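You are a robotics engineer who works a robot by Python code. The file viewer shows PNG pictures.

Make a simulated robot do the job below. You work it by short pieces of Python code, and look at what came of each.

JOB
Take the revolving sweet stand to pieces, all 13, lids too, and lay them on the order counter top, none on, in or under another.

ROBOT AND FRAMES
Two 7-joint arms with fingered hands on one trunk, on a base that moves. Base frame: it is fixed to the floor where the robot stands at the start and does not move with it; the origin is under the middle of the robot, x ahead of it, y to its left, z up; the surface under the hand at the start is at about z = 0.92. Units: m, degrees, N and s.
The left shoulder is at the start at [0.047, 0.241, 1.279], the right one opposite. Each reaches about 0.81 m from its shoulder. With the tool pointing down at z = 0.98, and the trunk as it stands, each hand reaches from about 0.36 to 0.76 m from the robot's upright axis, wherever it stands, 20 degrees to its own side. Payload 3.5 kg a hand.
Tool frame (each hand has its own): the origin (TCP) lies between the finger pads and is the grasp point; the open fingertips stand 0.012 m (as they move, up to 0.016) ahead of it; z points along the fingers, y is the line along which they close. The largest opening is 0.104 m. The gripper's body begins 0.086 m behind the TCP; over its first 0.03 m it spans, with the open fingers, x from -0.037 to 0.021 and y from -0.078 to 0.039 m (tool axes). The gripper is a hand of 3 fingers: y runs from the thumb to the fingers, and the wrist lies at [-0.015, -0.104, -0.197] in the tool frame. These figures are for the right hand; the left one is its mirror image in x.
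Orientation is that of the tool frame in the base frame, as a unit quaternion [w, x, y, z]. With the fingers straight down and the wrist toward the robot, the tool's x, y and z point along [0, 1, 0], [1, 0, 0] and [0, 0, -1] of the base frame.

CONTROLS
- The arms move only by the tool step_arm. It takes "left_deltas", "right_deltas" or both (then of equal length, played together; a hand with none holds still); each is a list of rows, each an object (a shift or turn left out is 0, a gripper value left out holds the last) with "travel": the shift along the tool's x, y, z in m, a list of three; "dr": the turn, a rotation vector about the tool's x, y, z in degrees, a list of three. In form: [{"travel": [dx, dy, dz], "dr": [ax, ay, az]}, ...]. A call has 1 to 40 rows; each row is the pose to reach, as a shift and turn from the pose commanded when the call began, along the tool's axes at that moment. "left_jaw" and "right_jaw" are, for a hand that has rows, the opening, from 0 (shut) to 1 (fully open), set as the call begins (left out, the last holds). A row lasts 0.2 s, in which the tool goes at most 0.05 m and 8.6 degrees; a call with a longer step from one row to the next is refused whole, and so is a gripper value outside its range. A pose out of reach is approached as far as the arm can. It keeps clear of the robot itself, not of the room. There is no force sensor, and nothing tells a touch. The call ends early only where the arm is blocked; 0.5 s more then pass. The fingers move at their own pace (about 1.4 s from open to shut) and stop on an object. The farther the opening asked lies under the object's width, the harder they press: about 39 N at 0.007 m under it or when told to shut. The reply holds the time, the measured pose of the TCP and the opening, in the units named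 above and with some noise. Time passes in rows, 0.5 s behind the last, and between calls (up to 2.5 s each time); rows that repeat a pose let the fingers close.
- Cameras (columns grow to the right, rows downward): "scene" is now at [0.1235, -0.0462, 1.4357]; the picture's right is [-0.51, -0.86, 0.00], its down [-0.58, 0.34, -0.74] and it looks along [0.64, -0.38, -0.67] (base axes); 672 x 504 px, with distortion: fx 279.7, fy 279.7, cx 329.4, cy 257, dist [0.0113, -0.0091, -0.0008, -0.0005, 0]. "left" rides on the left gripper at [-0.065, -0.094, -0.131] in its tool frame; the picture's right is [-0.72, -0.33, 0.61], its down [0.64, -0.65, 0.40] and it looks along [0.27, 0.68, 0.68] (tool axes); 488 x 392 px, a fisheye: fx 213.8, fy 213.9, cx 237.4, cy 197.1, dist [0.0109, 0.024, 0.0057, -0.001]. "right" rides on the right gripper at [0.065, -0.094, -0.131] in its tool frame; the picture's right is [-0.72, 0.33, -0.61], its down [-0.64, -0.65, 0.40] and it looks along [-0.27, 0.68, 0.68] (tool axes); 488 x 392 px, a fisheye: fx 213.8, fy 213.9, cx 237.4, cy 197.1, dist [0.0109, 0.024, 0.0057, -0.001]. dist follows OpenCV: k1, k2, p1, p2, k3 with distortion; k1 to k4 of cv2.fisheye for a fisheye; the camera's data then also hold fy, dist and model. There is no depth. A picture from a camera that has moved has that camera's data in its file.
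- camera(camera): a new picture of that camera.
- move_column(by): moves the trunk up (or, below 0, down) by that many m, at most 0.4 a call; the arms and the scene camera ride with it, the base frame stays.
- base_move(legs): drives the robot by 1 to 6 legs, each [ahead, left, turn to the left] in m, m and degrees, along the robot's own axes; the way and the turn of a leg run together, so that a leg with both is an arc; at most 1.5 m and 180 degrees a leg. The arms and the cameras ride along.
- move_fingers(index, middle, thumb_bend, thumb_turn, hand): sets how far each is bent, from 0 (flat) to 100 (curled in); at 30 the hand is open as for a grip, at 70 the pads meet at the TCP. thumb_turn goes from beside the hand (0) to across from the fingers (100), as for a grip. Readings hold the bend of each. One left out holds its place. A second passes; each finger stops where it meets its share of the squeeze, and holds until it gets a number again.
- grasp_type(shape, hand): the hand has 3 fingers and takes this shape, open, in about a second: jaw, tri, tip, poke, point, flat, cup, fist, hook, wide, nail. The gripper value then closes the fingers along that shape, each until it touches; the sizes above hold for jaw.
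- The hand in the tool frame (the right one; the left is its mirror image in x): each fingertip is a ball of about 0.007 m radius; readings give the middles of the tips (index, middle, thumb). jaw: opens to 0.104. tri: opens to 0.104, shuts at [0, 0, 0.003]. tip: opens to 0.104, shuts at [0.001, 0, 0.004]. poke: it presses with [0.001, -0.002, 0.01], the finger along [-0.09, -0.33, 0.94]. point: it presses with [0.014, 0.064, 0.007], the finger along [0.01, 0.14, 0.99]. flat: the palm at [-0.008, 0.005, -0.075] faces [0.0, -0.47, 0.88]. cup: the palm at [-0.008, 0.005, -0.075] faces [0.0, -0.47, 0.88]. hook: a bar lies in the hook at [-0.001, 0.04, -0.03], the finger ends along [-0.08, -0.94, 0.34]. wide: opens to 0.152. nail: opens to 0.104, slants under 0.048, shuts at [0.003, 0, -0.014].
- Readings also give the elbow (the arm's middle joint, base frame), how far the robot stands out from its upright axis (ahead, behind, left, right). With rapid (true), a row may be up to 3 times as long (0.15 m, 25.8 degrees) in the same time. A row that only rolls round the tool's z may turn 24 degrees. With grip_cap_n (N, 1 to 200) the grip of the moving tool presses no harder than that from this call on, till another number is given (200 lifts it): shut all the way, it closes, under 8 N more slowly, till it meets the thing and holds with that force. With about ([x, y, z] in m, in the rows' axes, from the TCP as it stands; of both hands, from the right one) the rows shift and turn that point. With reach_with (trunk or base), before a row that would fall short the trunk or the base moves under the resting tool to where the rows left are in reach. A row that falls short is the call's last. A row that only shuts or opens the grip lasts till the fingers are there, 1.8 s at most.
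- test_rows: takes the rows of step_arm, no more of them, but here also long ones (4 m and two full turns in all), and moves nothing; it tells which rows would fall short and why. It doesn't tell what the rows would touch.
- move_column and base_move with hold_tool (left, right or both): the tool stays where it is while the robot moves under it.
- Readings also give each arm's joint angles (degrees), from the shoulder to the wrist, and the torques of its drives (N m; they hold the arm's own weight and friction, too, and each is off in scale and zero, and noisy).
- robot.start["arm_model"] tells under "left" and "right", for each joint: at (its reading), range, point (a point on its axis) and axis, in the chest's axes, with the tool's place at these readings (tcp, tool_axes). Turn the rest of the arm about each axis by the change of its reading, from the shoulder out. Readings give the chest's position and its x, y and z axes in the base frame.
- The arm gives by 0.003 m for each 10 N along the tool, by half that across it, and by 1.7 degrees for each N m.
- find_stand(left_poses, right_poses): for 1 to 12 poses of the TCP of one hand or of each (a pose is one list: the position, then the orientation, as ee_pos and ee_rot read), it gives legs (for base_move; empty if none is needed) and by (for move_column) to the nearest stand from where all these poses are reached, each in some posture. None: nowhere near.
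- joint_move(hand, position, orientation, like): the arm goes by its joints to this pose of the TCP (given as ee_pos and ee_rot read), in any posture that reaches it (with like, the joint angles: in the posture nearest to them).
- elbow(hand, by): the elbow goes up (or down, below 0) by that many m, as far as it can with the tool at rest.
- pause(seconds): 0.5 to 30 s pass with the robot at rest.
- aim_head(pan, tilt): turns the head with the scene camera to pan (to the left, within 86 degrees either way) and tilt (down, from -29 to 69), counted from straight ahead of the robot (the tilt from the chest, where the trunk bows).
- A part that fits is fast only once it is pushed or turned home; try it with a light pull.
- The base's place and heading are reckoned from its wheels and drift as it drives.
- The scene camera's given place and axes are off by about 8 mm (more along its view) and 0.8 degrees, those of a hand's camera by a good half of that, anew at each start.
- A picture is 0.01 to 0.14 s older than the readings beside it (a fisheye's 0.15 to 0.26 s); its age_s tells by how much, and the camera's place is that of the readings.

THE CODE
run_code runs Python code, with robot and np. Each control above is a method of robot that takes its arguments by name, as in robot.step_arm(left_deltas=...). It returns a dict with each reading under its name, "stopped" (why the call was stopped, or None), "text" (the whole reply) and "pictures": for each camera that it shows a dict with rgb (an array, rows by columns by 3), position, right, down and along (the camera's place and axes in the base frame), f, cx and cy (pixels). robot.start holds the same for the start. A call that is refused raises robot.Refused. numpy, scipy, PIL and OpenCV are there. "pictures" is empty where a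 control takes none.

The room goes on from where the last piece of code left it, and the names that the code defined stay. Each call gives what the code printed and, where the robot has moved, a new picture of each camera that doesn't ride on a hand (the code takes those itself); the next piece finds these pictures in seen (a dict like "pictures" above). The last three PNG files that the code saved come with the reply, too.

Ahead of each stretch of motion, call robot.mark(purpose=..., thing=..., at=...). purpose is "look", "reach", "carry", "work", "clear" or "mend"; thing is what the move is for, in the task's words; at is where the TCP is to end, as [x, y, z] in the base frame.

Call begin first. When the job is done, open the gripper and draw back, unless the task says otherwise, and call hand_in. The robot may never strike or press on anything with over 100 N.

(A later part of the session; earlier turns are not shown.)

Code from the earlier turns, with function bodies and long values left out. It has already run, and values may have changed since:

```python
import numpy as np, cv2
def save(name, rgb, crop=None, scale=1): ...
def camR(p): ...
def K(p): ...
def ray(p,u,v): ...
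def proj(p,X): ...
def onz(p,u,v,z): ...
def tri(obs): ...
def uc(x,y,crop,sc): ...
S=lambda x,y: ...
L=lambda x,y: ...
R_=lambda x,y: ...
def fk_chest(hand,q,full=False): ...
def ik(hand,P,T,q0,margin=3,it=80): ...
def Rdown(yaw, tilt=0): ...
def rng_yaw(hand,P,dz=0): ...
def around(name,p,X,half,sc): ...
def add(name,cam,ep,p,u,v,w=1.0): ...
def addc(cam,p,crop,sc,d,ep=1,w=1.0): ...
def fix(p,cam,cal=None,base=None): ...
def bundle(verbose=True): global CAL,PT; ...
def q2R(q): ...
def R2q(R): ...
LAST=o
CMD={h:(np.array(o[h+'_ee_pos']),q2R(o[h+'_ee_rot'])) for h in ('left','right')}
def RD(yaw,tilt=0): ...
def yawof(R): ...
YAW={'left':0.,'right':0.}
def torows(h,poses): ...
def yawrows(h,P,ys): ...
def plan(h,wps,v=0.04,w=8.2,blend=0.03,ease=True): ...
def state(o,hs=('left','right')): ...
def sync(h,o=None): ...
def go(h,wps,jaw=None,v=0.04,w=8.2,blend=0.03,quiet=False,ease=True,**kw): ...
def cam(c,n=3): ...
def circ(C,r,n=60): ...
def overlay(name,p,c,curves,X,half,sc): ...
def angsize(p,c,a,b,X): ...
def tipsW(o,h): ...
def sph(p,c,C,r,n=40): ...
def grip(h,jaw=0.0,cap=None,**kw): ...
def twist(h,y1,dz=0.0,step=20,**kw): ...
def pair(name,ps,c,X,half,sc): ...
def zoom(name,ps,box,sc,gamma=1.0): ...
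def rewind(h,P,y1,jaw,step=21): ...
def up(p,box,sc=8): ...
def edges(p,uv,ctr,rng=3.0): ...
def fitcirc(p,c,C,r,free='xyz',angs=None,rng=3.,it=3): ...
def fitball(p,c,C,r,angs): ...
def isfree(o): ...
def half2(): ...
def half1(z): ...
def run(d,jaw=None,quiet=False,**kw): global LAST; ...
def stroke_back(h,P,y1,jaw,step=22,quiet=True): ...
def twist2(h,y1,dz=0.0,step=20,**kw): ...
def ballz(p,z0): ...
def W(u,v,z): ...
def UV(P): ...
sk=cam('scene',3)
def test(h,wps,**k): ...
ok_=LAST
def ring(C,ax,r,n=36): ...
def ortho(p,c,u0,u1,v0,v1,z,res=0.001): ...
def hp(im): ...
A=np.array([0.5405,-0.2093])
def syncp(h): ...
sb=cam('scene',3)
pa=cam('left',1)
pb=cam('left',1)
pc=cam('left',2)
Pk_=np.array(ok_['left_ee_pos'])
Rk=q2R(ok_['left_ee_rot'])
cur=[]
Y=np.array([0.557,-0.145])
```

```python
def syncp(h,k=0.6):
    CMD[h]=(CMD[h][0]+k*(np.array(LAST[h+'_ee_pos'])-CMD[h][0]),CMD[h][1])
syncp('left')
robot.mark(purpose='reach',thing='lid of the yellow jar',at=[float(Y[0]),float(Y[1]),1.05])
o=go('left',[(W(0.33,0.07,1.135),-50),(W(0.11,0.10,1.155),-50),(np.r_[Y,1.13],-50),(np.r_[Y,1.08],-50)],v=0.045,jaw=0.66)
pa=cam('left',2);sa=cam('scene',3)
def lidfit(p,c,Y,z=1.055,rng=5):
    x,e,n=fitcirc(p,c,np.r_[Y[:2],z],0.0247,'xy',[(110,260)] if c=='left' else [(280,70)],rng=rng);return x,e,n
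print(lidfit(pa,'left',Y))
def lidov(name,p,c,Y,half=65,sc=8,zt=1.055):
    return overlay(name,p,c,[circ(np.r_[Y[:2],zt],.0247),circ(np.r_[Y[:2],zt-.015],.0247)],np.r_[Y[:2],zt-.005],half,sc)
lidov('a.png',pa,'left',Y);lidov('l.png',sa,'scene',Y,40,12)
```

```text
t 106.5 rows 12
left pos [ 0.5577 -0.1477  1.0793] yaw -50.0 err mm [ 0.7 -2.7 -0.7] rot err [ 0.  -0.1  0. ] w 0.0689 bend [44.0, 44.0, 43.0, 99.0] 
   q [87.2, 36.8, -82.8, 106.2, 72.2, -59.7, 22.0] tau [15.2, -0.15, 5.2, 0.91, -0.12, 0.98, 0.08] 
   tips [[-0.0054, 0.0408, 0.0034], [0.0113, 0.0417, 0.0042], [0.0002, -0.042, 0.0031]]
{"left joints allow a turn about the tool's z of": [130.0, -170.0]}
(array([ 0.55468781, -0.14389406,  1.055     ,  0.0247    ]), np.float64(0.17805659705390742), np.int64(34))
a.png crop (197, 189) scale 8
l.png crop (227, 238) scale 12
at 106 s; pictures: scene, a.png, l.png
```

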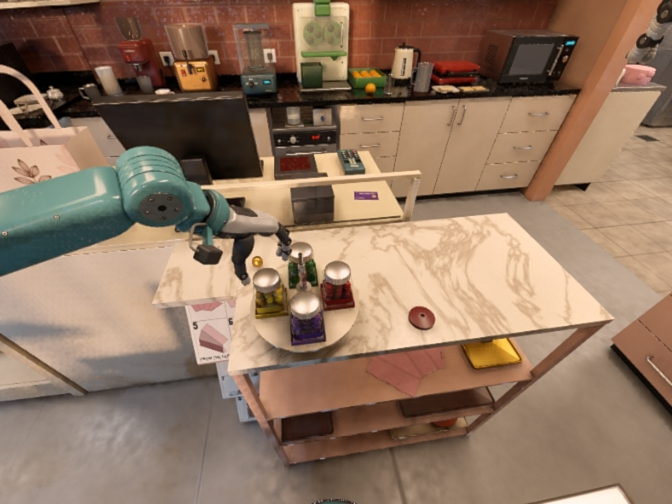

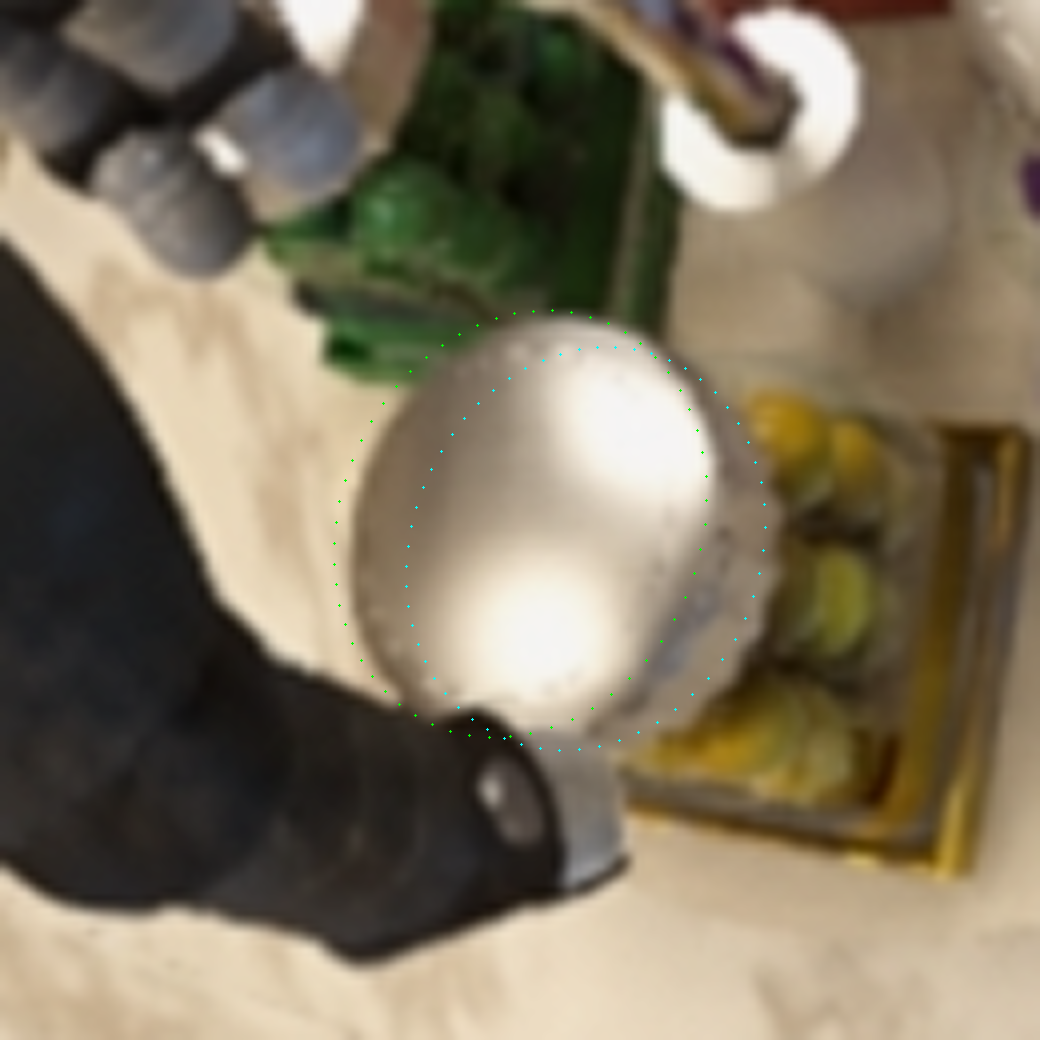

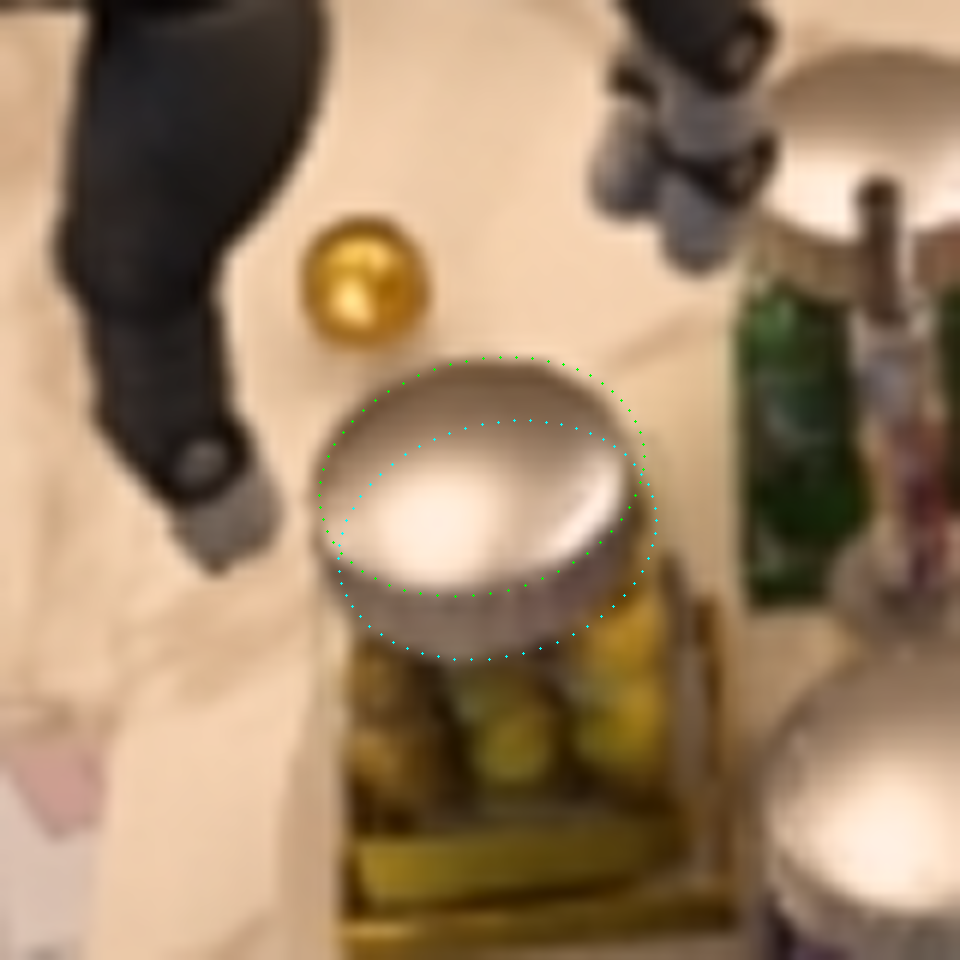

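```python
Y=np.array([0.5553,-0.1442]);syncp('left')
o=go('left',[(np.r_[Y,1.0515],-50)],v=0.015,jaw=0.62)
o=grip('left',0,30)
pa=cam('left',2);sa=cam('scene',3)
robot.mark(purpose='work',thing='lid of the yellow jar',at=[float(Y[0]),float(Y[1]),1.052])
o=twist('left',-5,step=12)
pb=cam('left',2);sb=cam('scene',3)
zoom('a.png',[pa,pb],(190,175,350,335),5,0.8)
zoom('l.png',[sa,sb],(235,240,365,355),6,0.8)
```

```text
t 107.4 rows 3
left pos [ 0.5542 -0.1418  1.0531] yaw -50.0 err mm [-1.1  2.4  1.6] rot err [ 0.  -0.1  0. ] w 0.0645 bend [45.0, 45.0, 45.0, 99.0] 
   q [85.2, 37.9, -85.4, 107.0, 69.3, -56.6, 22.8] tau [15.11, -0.33, 4.93, 0.78, -0.12, 0.96, 0.08] 
   tips [[-0.006, 0.0387, 0.005], [0.0111, 0.0399, 0.0045], [0.0003, -0.0404, 0.0029]]
{"left joints allow a turn about the tool's z of": [160.0, -180.0]}
t 109.1 rows 1
left pos [ 0.5545 -0.1421  1.053 ] yaw -50.0 err mm [-0.8  2.1  1.5] rot err [ 0.  -0.1  0. ] w 0.0383 bend [55.0, 56.0, 55.0, 100.0] 
   q [85.2, 37.9, -85.4, 107.0, 69.3, -56.5, 22.7] tau [14.85, -0.2, 4.97, 0.75, 0.05, 0.88, 0.07] 
   tips [[-0.006, 0.0272, 0.0036], [0.0112, 0.0254, 0.0038], [0.0002, -0.0283, 0.0028]]
{"left joints allow a turn about the tool's z of": [160.0, -180.0]}
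t 110.6 rows 5
left pos [ 0.5542 -0.1418  1.0532] yaw -5.1 err mm [-1.1  2.4  1.7] rot err [-0.2  0.  -0.1] w 0.0359 bend [55.0, 56.0, 55.0, 100.0] 
   q [84.5, 29.1, -85.5, 113.3, 45.9, -85.5, 79.1] tau [15.44, -0.13, 4.8, -0.17, -0.7, 0.18, 0.0] 
   tips [[-0.006, 0.0272, 0.0036], [0.0112, 0.0254, 0.0038], [0.0002, -0.0283, 0.0028]]
{"left joints allow a turn about the tool's z of": [210.0, -120.0]}
at 111 s; pictures: scene, a.png, l.png
```

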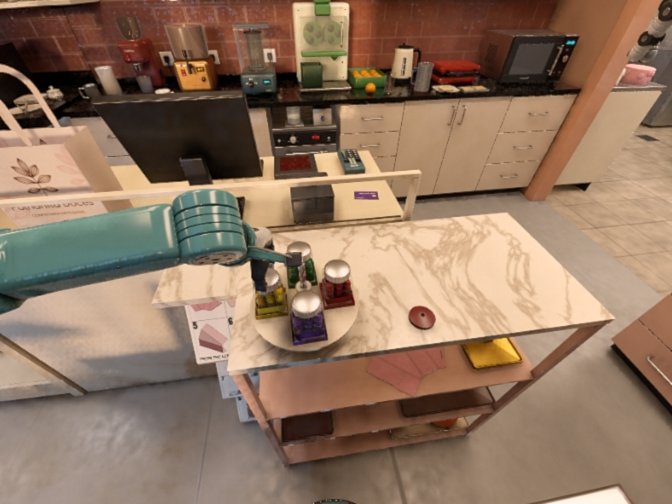

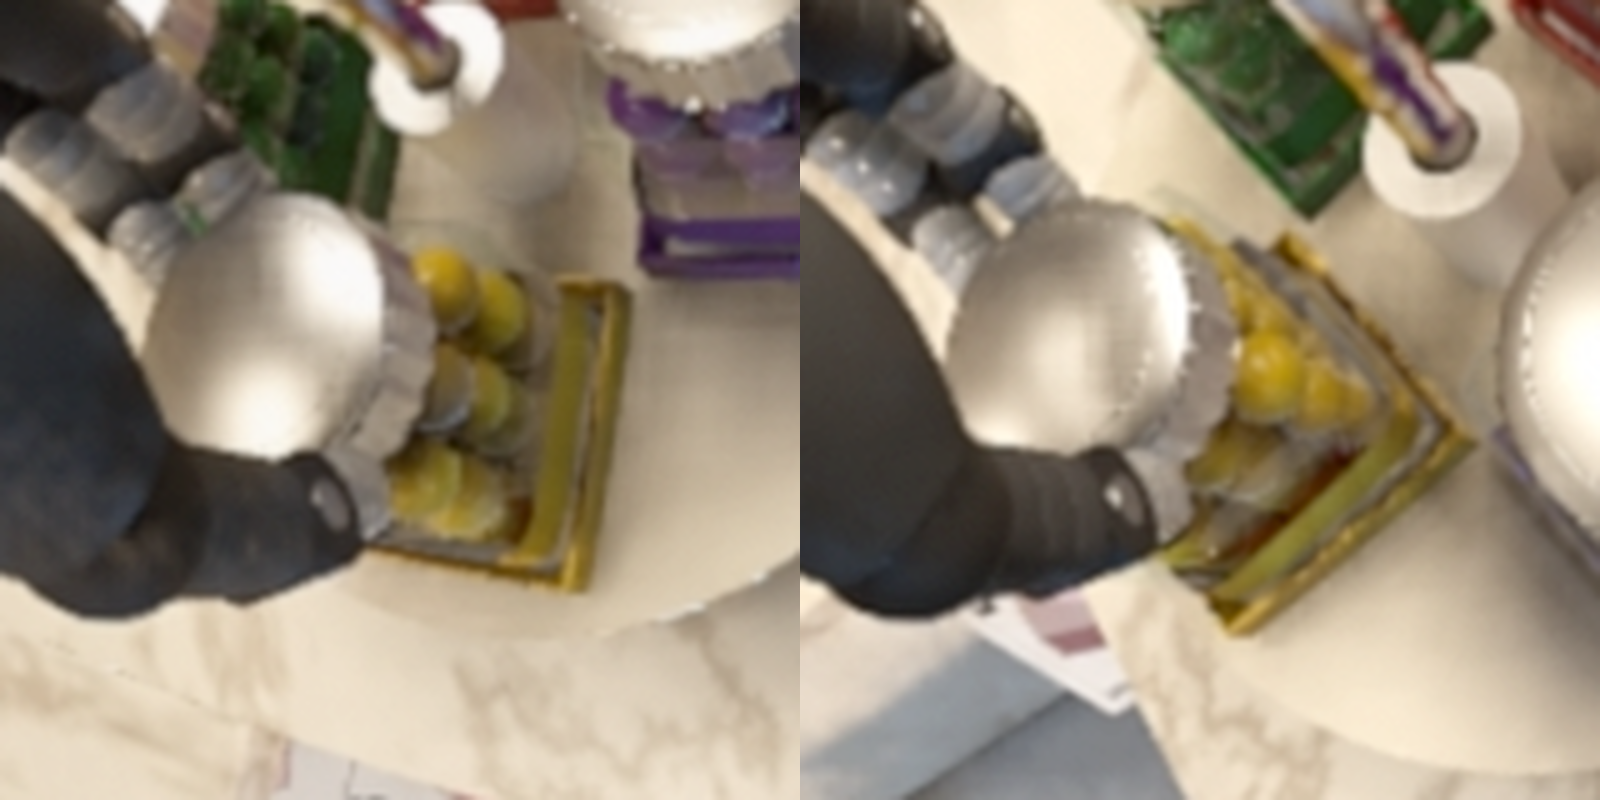

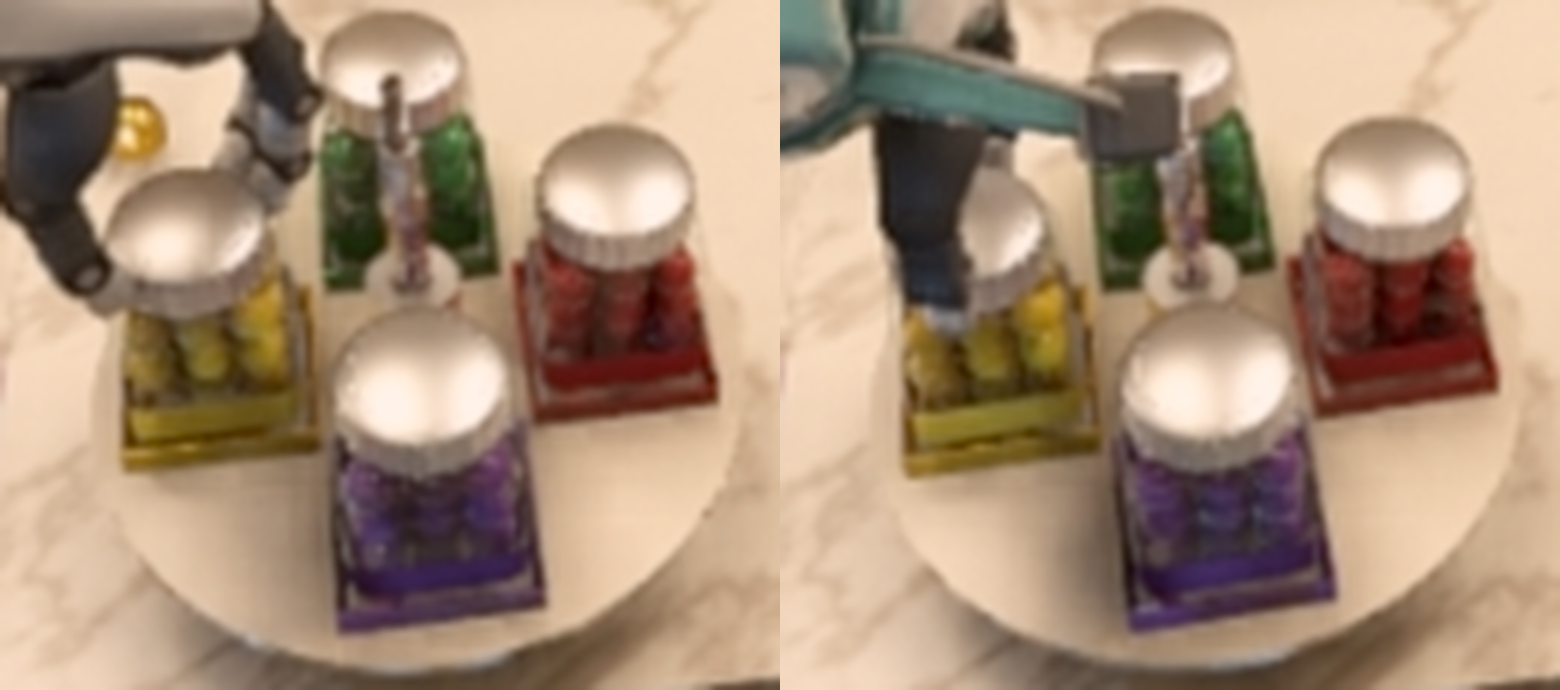

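```python
o=twist('left',130,step=19)
pa=cam('left',2);sa=cam('scene',3)
o=go('left',[(CMD['left'][0]+[0,0,.006],YAW['left'])],v=0.006)
pb=cam('left',2);sb=cam('scene',3)
zoom('a.png',[pa,pb],(190,175,350,335),5,0.8)
zoom('l.png',[sa,sb],(235,240,325,335),8,0.8)
```

```text
t 113.2 rows 9
left pos [ 0.5547 -0.1427  1.0541] yaw 130.4 err mm [-0.6  1.5  2.6] rot err [ 0.1 -0.3  0.4] w 0.0359 bend [55.0, 56.0, 55.0, 100.0] 
   q [108.5, -15.5, -138.7, 43.7, 136.2, -105.5, 173.4] tau [16.38, 0.77, 1.0, -4.51, -0.31, -0.27, 0.03] 
   tips [[-0.006, 0.0272, 0.0036], [0.0116, 0.0244, 0.0038], [0.0002, -0.0283, 0.0028]]
{"left joints allow a turn about the tool's z of": [170.0, 0.0]}
t 114.3 rows 3
left pos [ 0.5535 -0.143   1.0581] yaw 130.0 err mm [-1.8  1.2  0.6] rot err [ 0.3 -0.2  0. ] w 0.0359 bend [55.0, 56.0, 55.0, 100.0] 
   q [108.8, -16.4, -141.1, 43.2, 138.4, -105.2, 172.2] tau [18.99, 0.94, 1.51, -6.02, -0.27, -0.97, 0.01] 
   tips [[-0.006, 0.0272, 0.0036], [0.0116, 0.0244, 0.0038], [0.0002, -0.0283, 0.0028]]
{"left joints allow a turn about the tool's z of": [170.0, 0.0]}
at 114 s; pictures: scene, a.png, l.png
```

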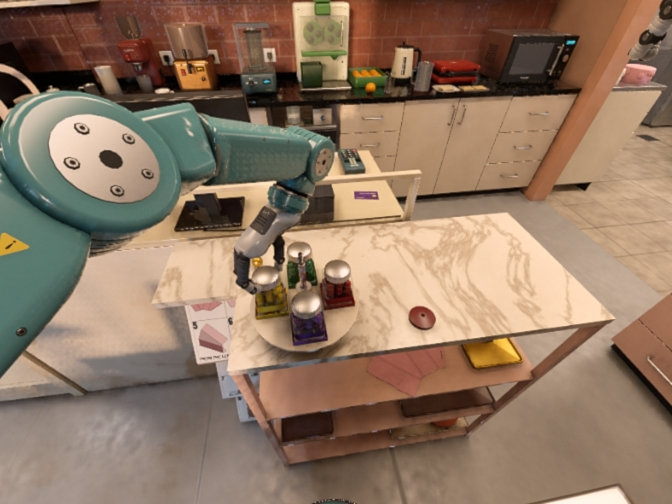

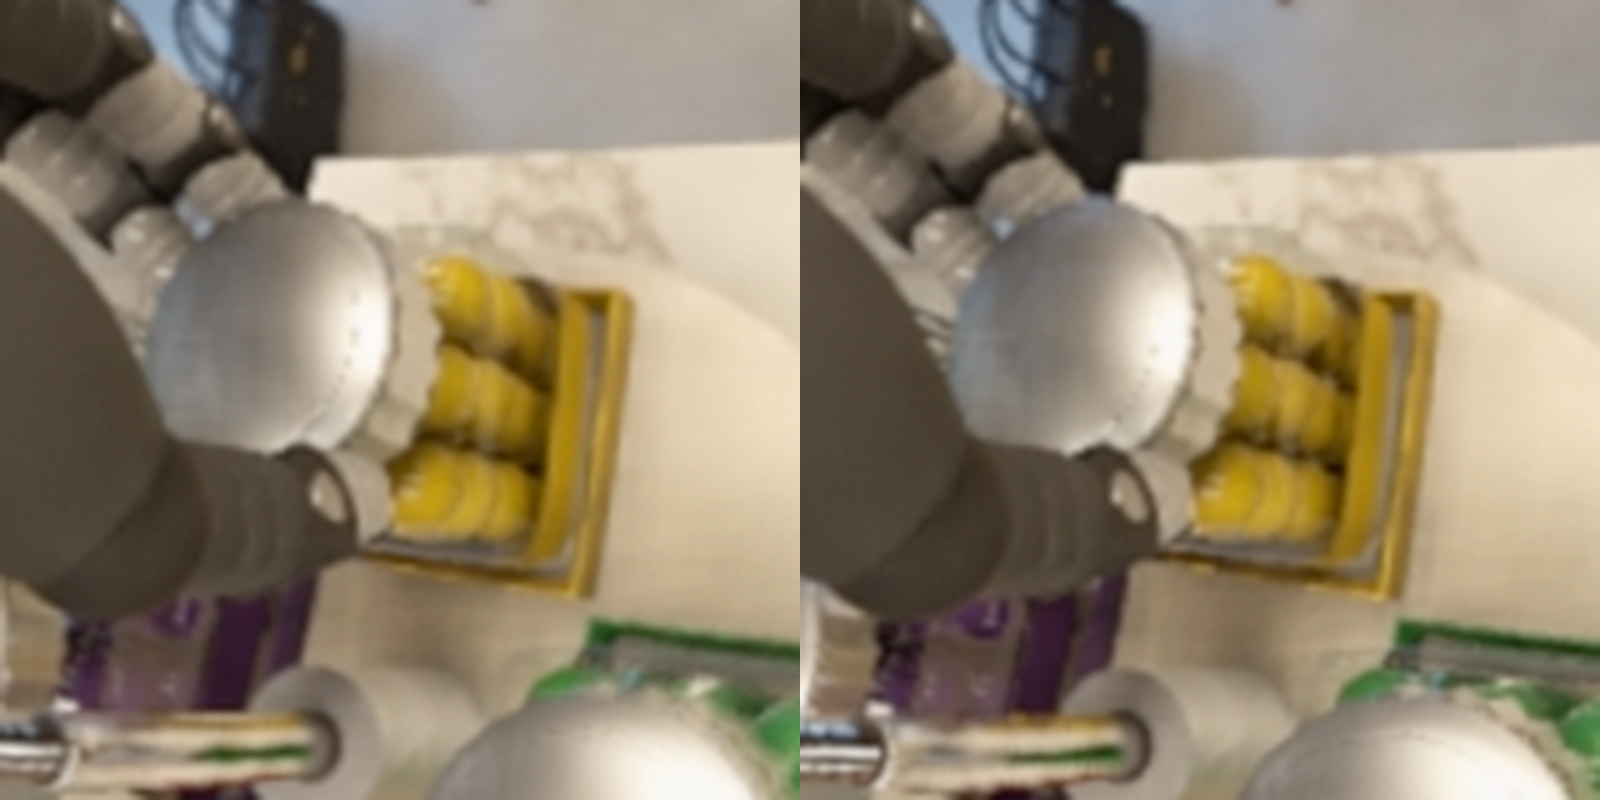

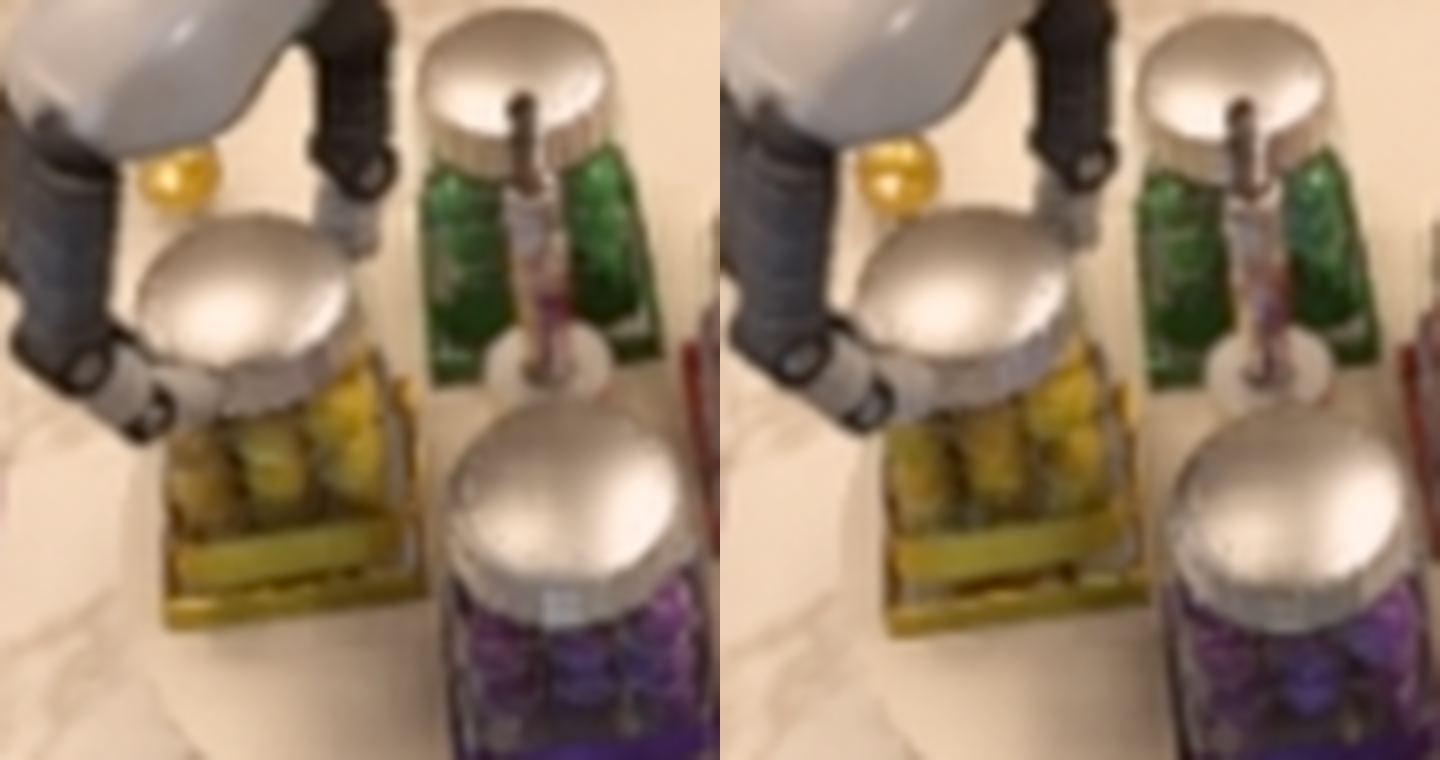

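```python
P=CMD['left'][0]-[0,0,.006]
o=go('left',[(P,YAW['left'])],v=0.006,quiet=True)
stroke_back('left',P+[0.0005,-0.001,0.0005],-50,0.60)
o=grip('left',0,30)
o=twist2('left',130,0.0,step=19)
pa=cam('left',2);sa=cam('scene',3)
o=go('left',[(CMD['left'][0]+[0,0,.007],YAW['left'])],v=0.007)
pb=cam('left',2);sb=cam('scene',3)
zoom('a.png',[pa,pb],(190,175,350,335),5,0.8)
zoom('l.png',[sa,sb],(235,240,325,335),8,0.8)
```

```text
t 121.7 rows 1
left pos [ 0.5558 -0.1425  1.0507] yaw -50.0 err mm [ 0.   2.7 -1.3] rot err [-0.1  0.1  0. ] w 0.0359 bend [55.0, 57.0, 55.0, 100.0] 
   q [115.7, 30.9, -124.7, 106.8, 81.1, -29.2, 32.9] tau [17.13, -0.37, 5.32, -1.85, -0.05, 1.24, -0.01] 
   tips [[-0.005, 0.0269, 0.0039], [0.0121, 0.0255, 0.0034], [0.0004, -0.0285, 0.0027]]
{"left joints allow a turn about the tool's z of": [0.0, -170.0]}
t 125.0 rows 12
left pos [ 0.5535 -0.1441  1.0537] yaw 129.9 err mm [-2.3  1.1  1.7] rot err [ 0.1 -0.1 -0.1] w 0.0352 bend [55.0, 57.0, 55.0, 100.0] 
   q [108.7, -15.7, -139.0, 43.5, 136.5, -105.7, 172.8] tau [17.15, 1.87, 1.16, -5.1, -0.48, -0.56, 0.09] 
   tips [[-0.005, 0.0269, 0.0039], [0.0122, 0.0239, 0.0031], [-0.0002, -0.0282, 0.0039]]
{"left joints allow a turn about the tool's z of": [170.0, 0.0]}
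t 125.8 rows 1
left pos [ 0.5547 -0.1435  1.059 ] yaw 129.9 err mm [-1.1  1.7  0. ] rot err [ 0.2  0.1 -0.1] w 0.0352 bend [55.0, 57.0, 55.0, 100.0] 
   q [109.2, -15.6, -138.5, 43.4, 136.4, -106.5, 172.7] tau [19.42, 1.41, 1.75, -5.25, -0.19, -1.1, 0.05] 
   tips [[-0.005, 0.0269, 0.0039], [0.0122, 0.0239, 0.0031], [-0.0002, -0.0282, 0.0039]]
{"left joints allow a turn about the tool's z of": [170.0, 0.0]}
at 126 s; pictures: scene, a.png, l.png
```

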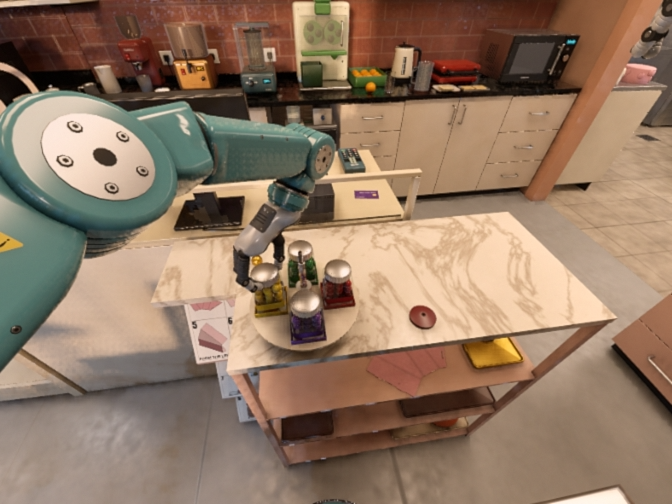

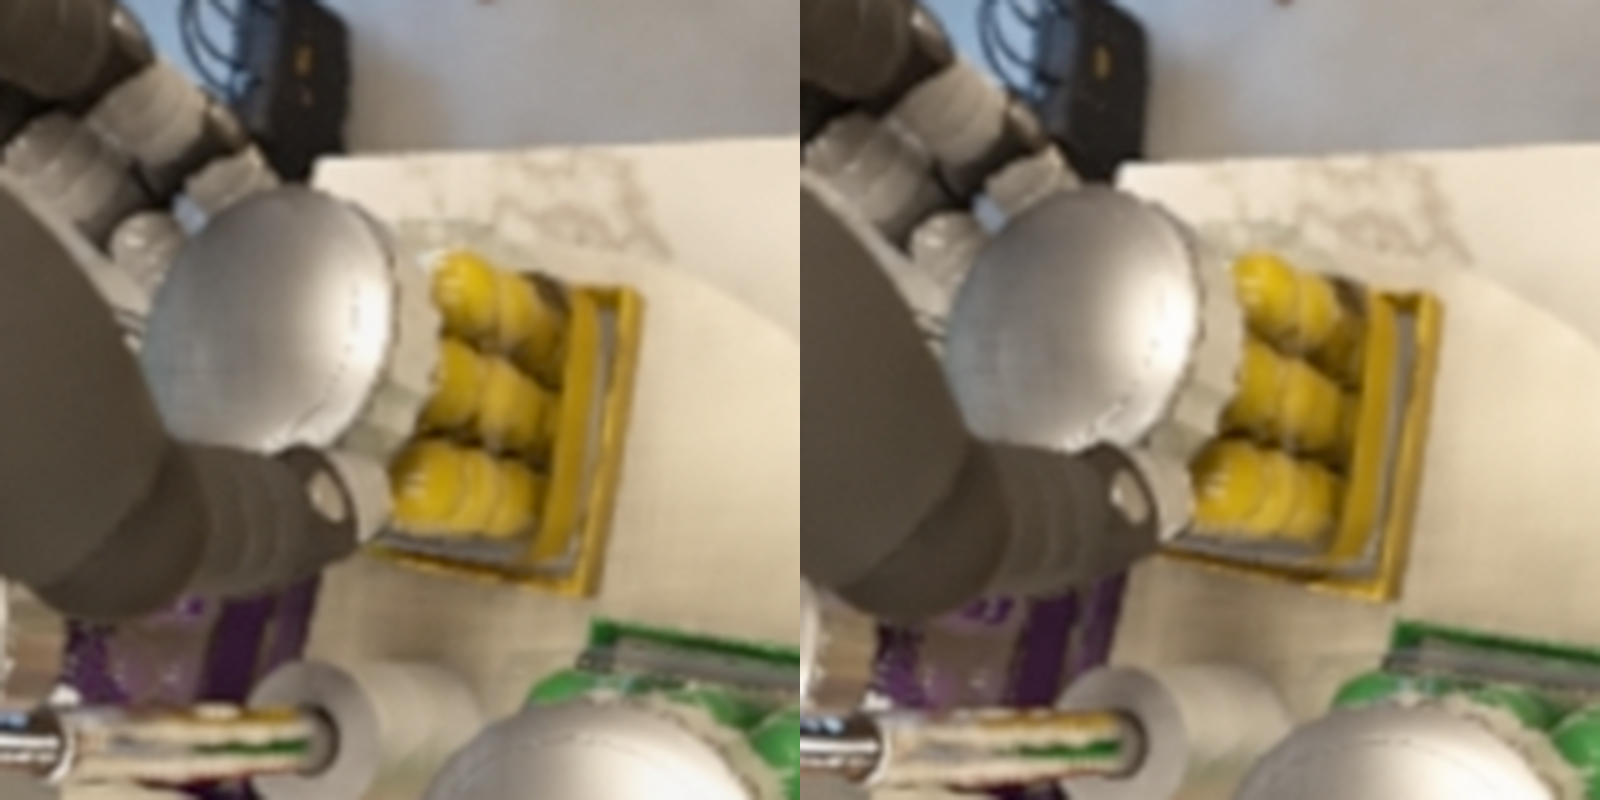

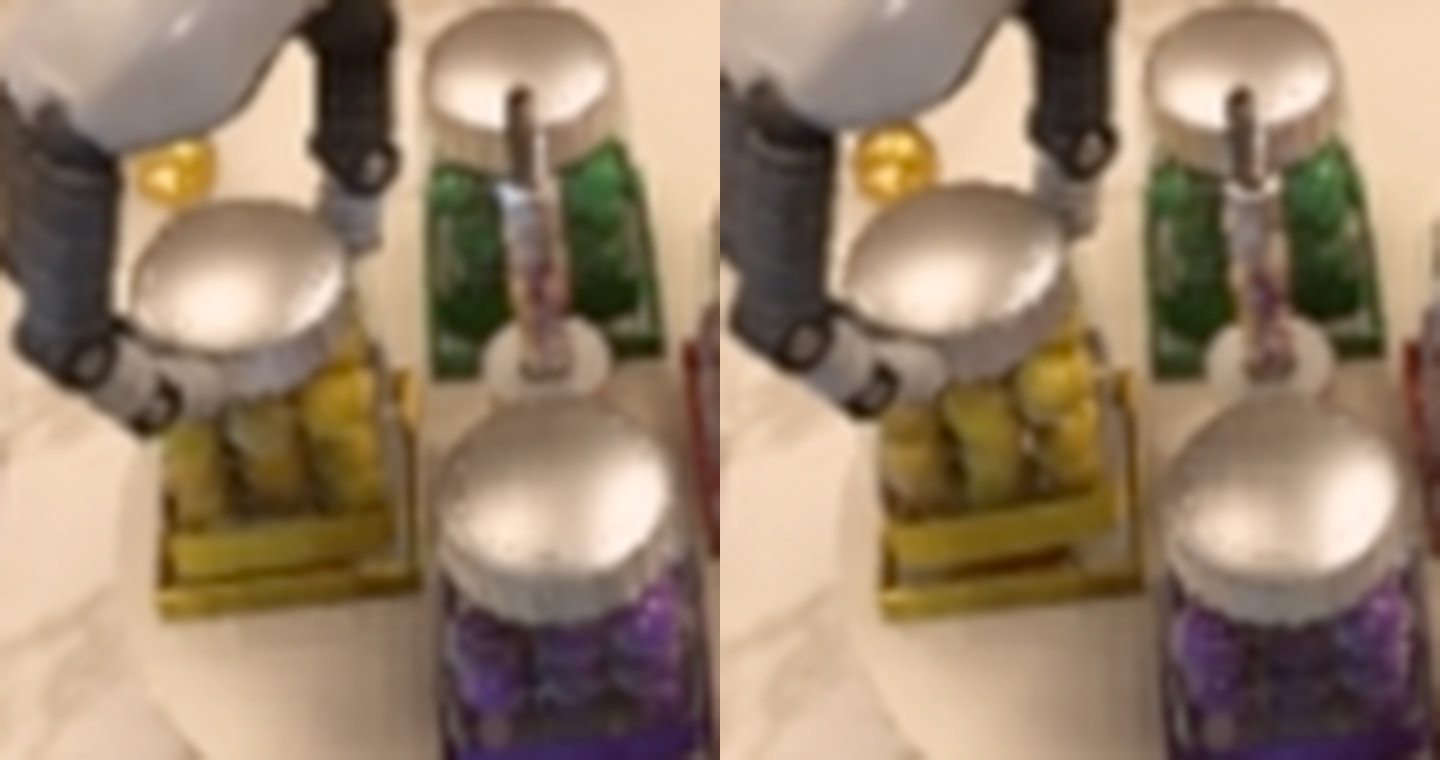

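```python
def lid_stroke(h,P,y0,y1,back=0.007,cap=30,jaw=0.60,lift=0.007):
    if back: go(h,[(CMD[h][0]-[0,0,back],YAW[h])],v=back,quiet=True)
    stroke_back(h,P,y0,jaw);grip(h,0,cap,quiet=True)
    o=twist2(h,y1,0.0,step=19)
    pa=cam(h,2);sa=cam('scene',3)
    o=go(h,[(CMD[h][0]+[0,0,lift],YAW[h])],v=lift)
    return pa,sa,cam(h,2),cam('scene',3)
pa,sa,pb,sb=lid_stroke('left',[0.556,-0.1455,1.0545],-48,130,back=0.006)
zoom('a.png',[pa,pb],(190,175,350,335),5,0.8)
zoom('l.png',[sa,sb],(235,240,325,335),8,0.8)
```

```text
t 135.1 rows 11
left pos [ 0.5562 -0.1448  1.058 ] yaw 130.4 err mm [0.2 0.7 3.5] rot err [ 0.  -0.1  0.4] w 0.0344 bend [55.0, 56.0, 55.0, 99.0] 
   q [109.7, -16.6, -141.7, 43.0, 139.4, -105.4, 172.0] tau [15.48, 0.24, 1.46, -3.39, 0.11, -0.1, -0.06] 
   tips [[-0.0077, 0.0255, 0.0039], [0.0112, 0.0256, 0.004], [-0.0021, -0.0282, 0.0026]]
{"left joints allow a turn about the tool's z of": [170.0, 0.0]}
t 136.1 rows 1
left pos [ 0.5552 -0.1427  1.0627] yaw 130.2 err mm [-0.8  2.8  1.2] rot err [ 0.3 -0.2  0.2] w 0.0348 bend [55.0, 56.0, 55.0, 100.0] 
   q [110.4, -16.3, -141.2, 43.5, 139.3, -105.8, 172.0] tau [18.53, 0.82, 1.2, -5.62, -0.24, -0.82, -0.01] 
   tips [[-0.0077, 0.0255, 0.0039], [0.0112, 0.0256, 0.004], [-0.0021, -0.0282, 0.0026]]
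{"left joints allow a turn about the tool's z of": [170.0, 0.0]}
at 136 s; pictures: scene, a.png, l.png
```

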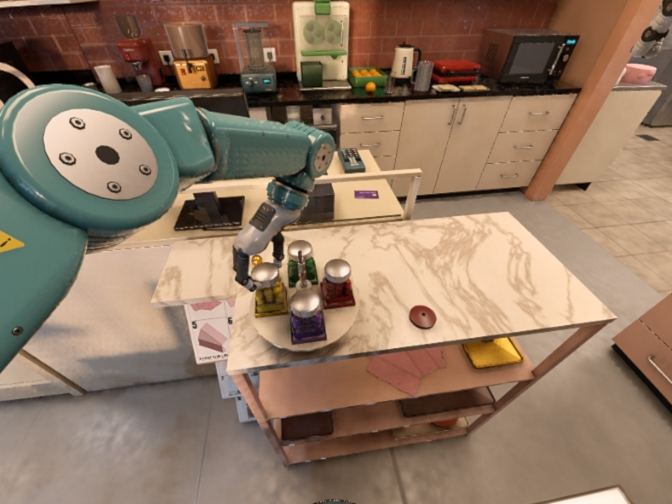

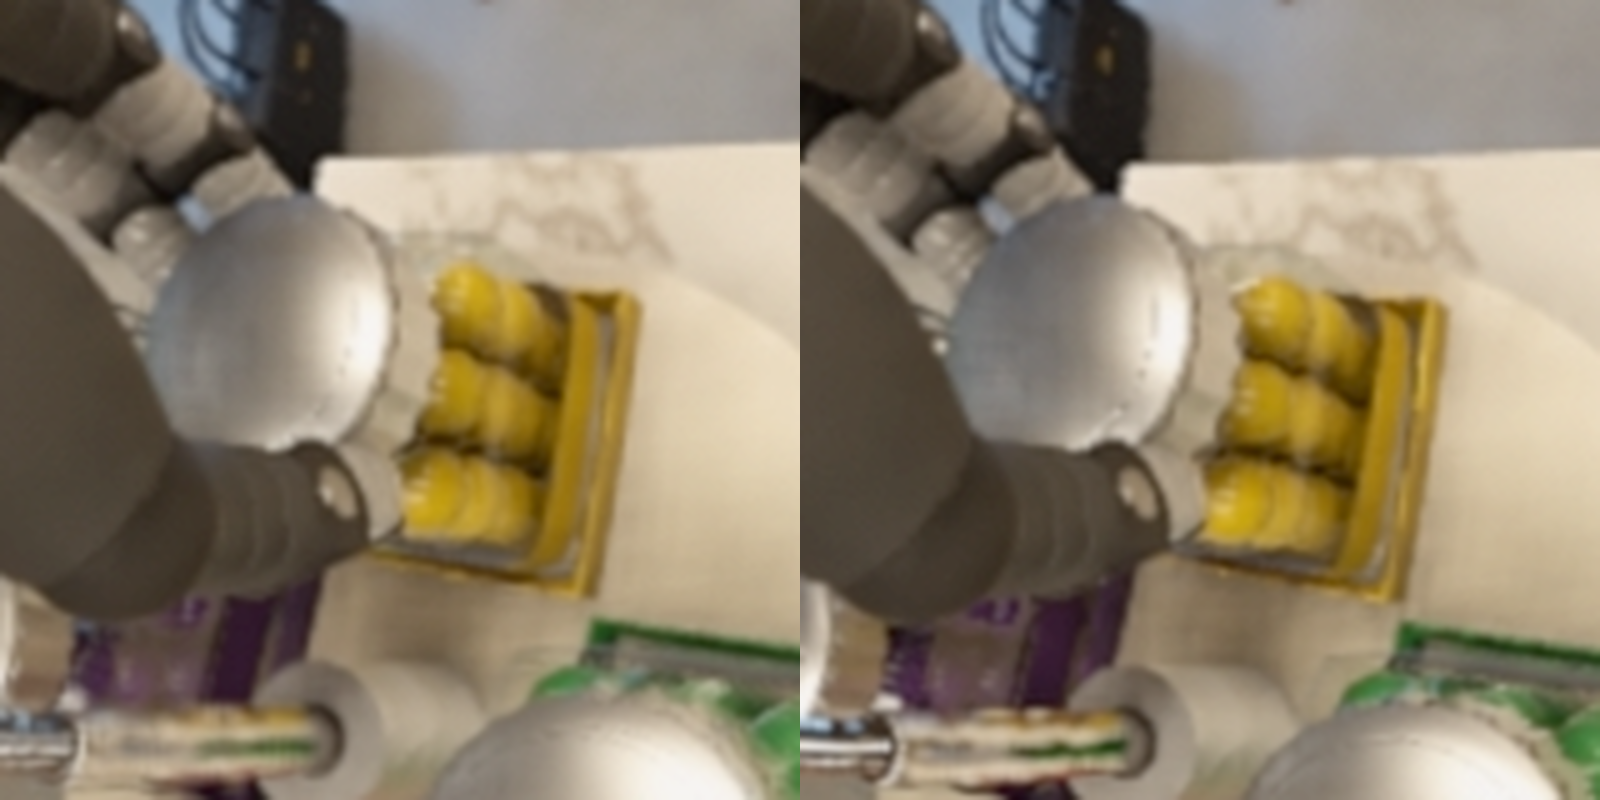

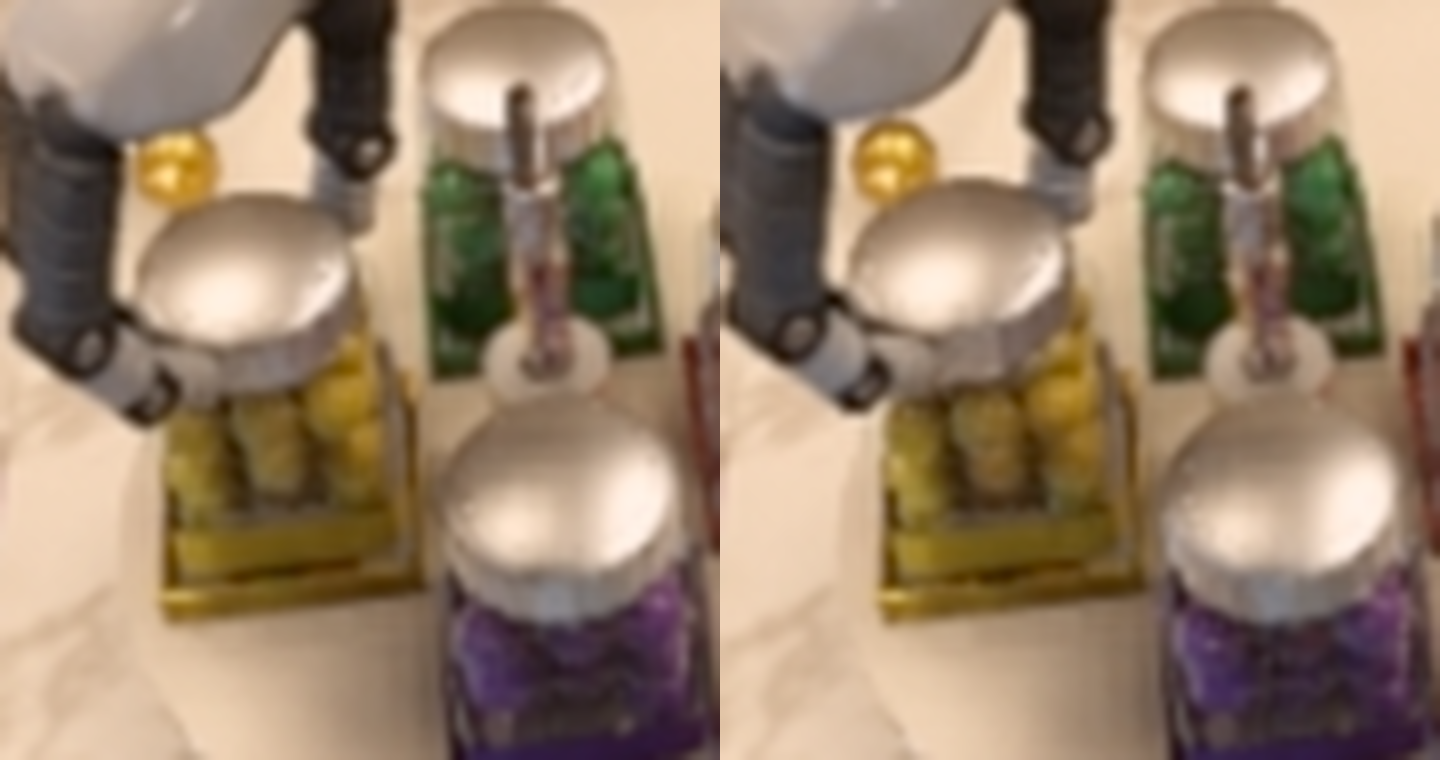

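```python
robot.mark(purpose='carry',thing='lid of the yellow jar',at=[float(x) for x in W(0.325,0.06,0.934)])
o=go('left',[(CMD['left'][0]+[0,0,.028],124)],v=0.014)
pa=cam('left',2);sa=cam('scene',3)
zoom('a.png',[pa],(190,175,350,335),5,0.8)
zoom('l.png',[sa],(235,230,335,335),8,0.8)
test('left',[(np.r_[Y,1.145],90),(W(0.2,0.08,1.15),10),(W(0.325,0.06,1.09),-45),(W(0.325,0.06,.934),-45)])
```

```text
t 137.4 rows 4
left pos [ 0.554 -0.143  1.09 ] yaw 124.2 err mm [-2.   2.5  0.5] rot err [ 0.1 -0.1  0.2] w 0.0346 bend [55.0, 56.0, 55.0, 100.0] 
   q [111.1, -12.9, -130.5, 47.4, 128.4, -109.1, 171.2] tau [18.35, 1.0, 2.04, -4.61, -0.05, -0.8, -0.04] 
   tips [[-0.0077, 0.0255, 0.0039], [0.0112, 0.0256, 0.004], [-0.0017, -0.0282, 0.0032]]
{"left joints allow a turn about the tool's z of": [160.0, -10.0]}
11 every row is in reach
at 137 s; pictures: scene, a.png, l.png
```

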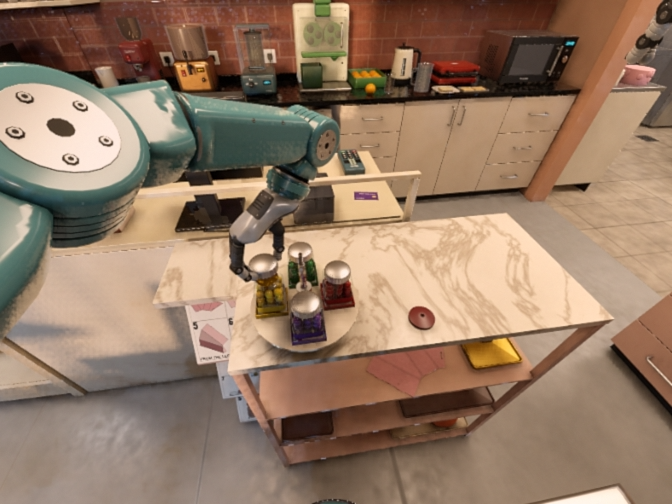

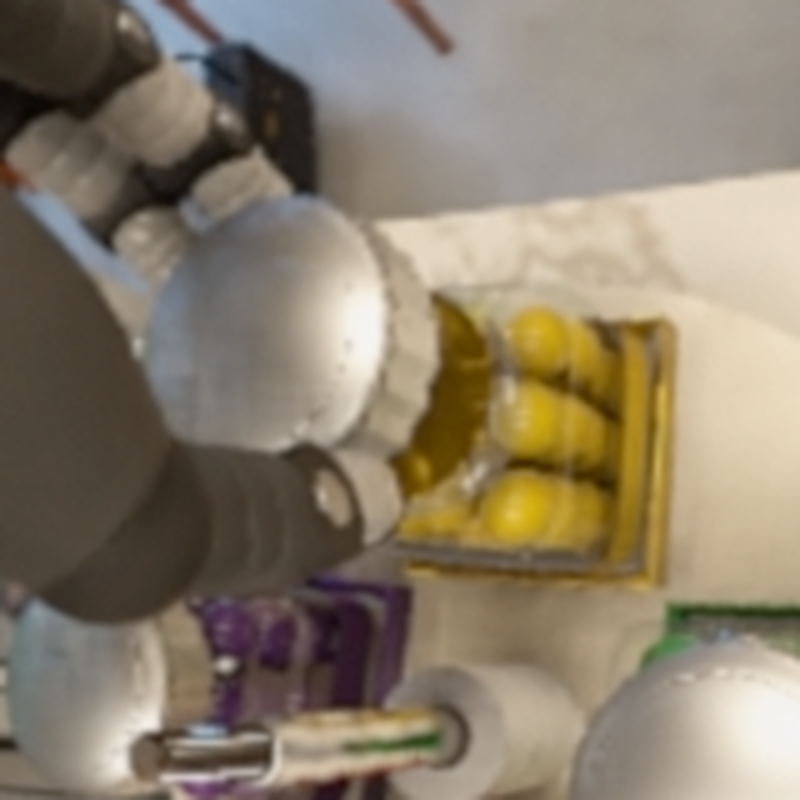

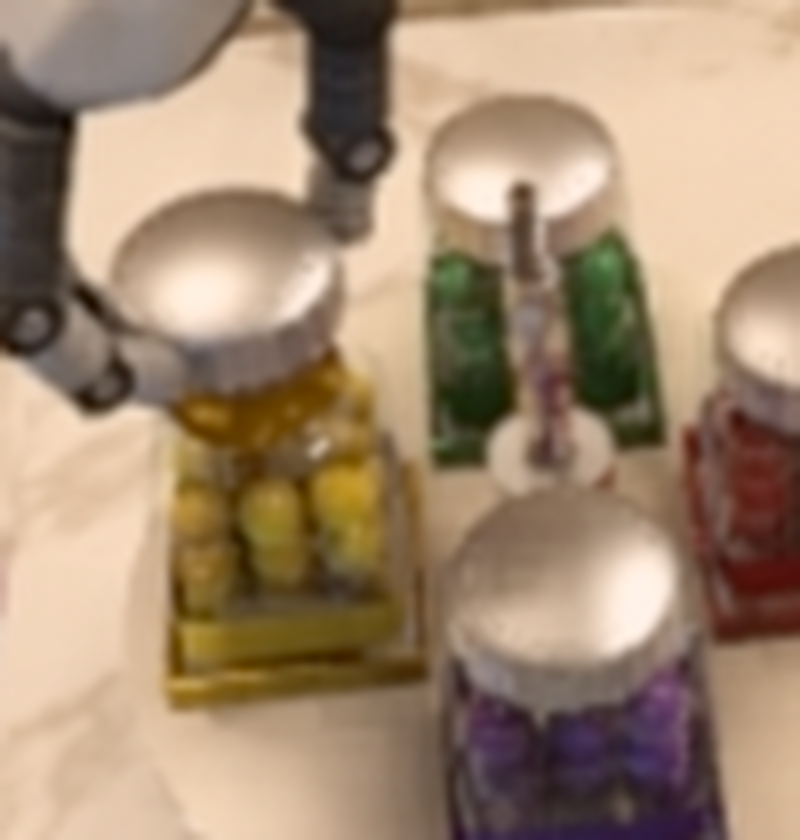

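```python
syncp('left',0.4)
def setdown(h,u,v,z,yaw,via,jaw,thing,up=0.06,vv=0.04,hover=0.012):
    o=go(h,via+[(W(u,v,z+hover),yaw)],v=vv,quiet=True)
    if o['stopped']: return o
    syncp(h,0.4)
    o=go(h,[(W(u,v,z),yaw)],v=0.007)
    return o
def release(h,jaw,thing,at,dz=0.001,n=3):
    robot.mark(purpose='clear',thing=thing,at=[float(x) for x in at])
    return run({h:([(CMD[h][0]+[0,0,dz],CMD[h][1])]*n,YAW[h])},{h:jaw},quiet=True)
o=setdown('left',0.325,0.06,0.9335,-45,[(np.r_[Y+[-.005,-.005],1.145],85),(W(0.2,0.08,1.155),10),(W(0.32,0.06,1.10),-40),(W(0.325,0.06,1.02),-45)],0,'')
pa=cam('left',1)
zoom('a.png',[pa],(160,155,360,355),4,0.8)
```

```text
t 143.9 rows 3
left pos [ 0.4636 -0.3613  0.9338] yaw -45.0 err mm [0.7 0.3 0.3] rot err [ 0.  -0.1  0. ] w 0.0343 bend [56.0, 56.0, 55.0, 100.0] 
   q [72.0, -4.8, -93.4, 77.3, 41.6, -56.8, 48.6] tau [14.91, -3.25, 4.22, 2.29, -0.33, 0.87, 0.01] 
   tips [[-0.0077, 0.0255, 0.0039], [0.0112, 0.0256, 0.004], [-0.0002, -0.0301, 0.0028]]
{"left joints allow a turn about the tool's z of": [70.0, -50.0]}
at 144 s; pictures: scene, a.png
```

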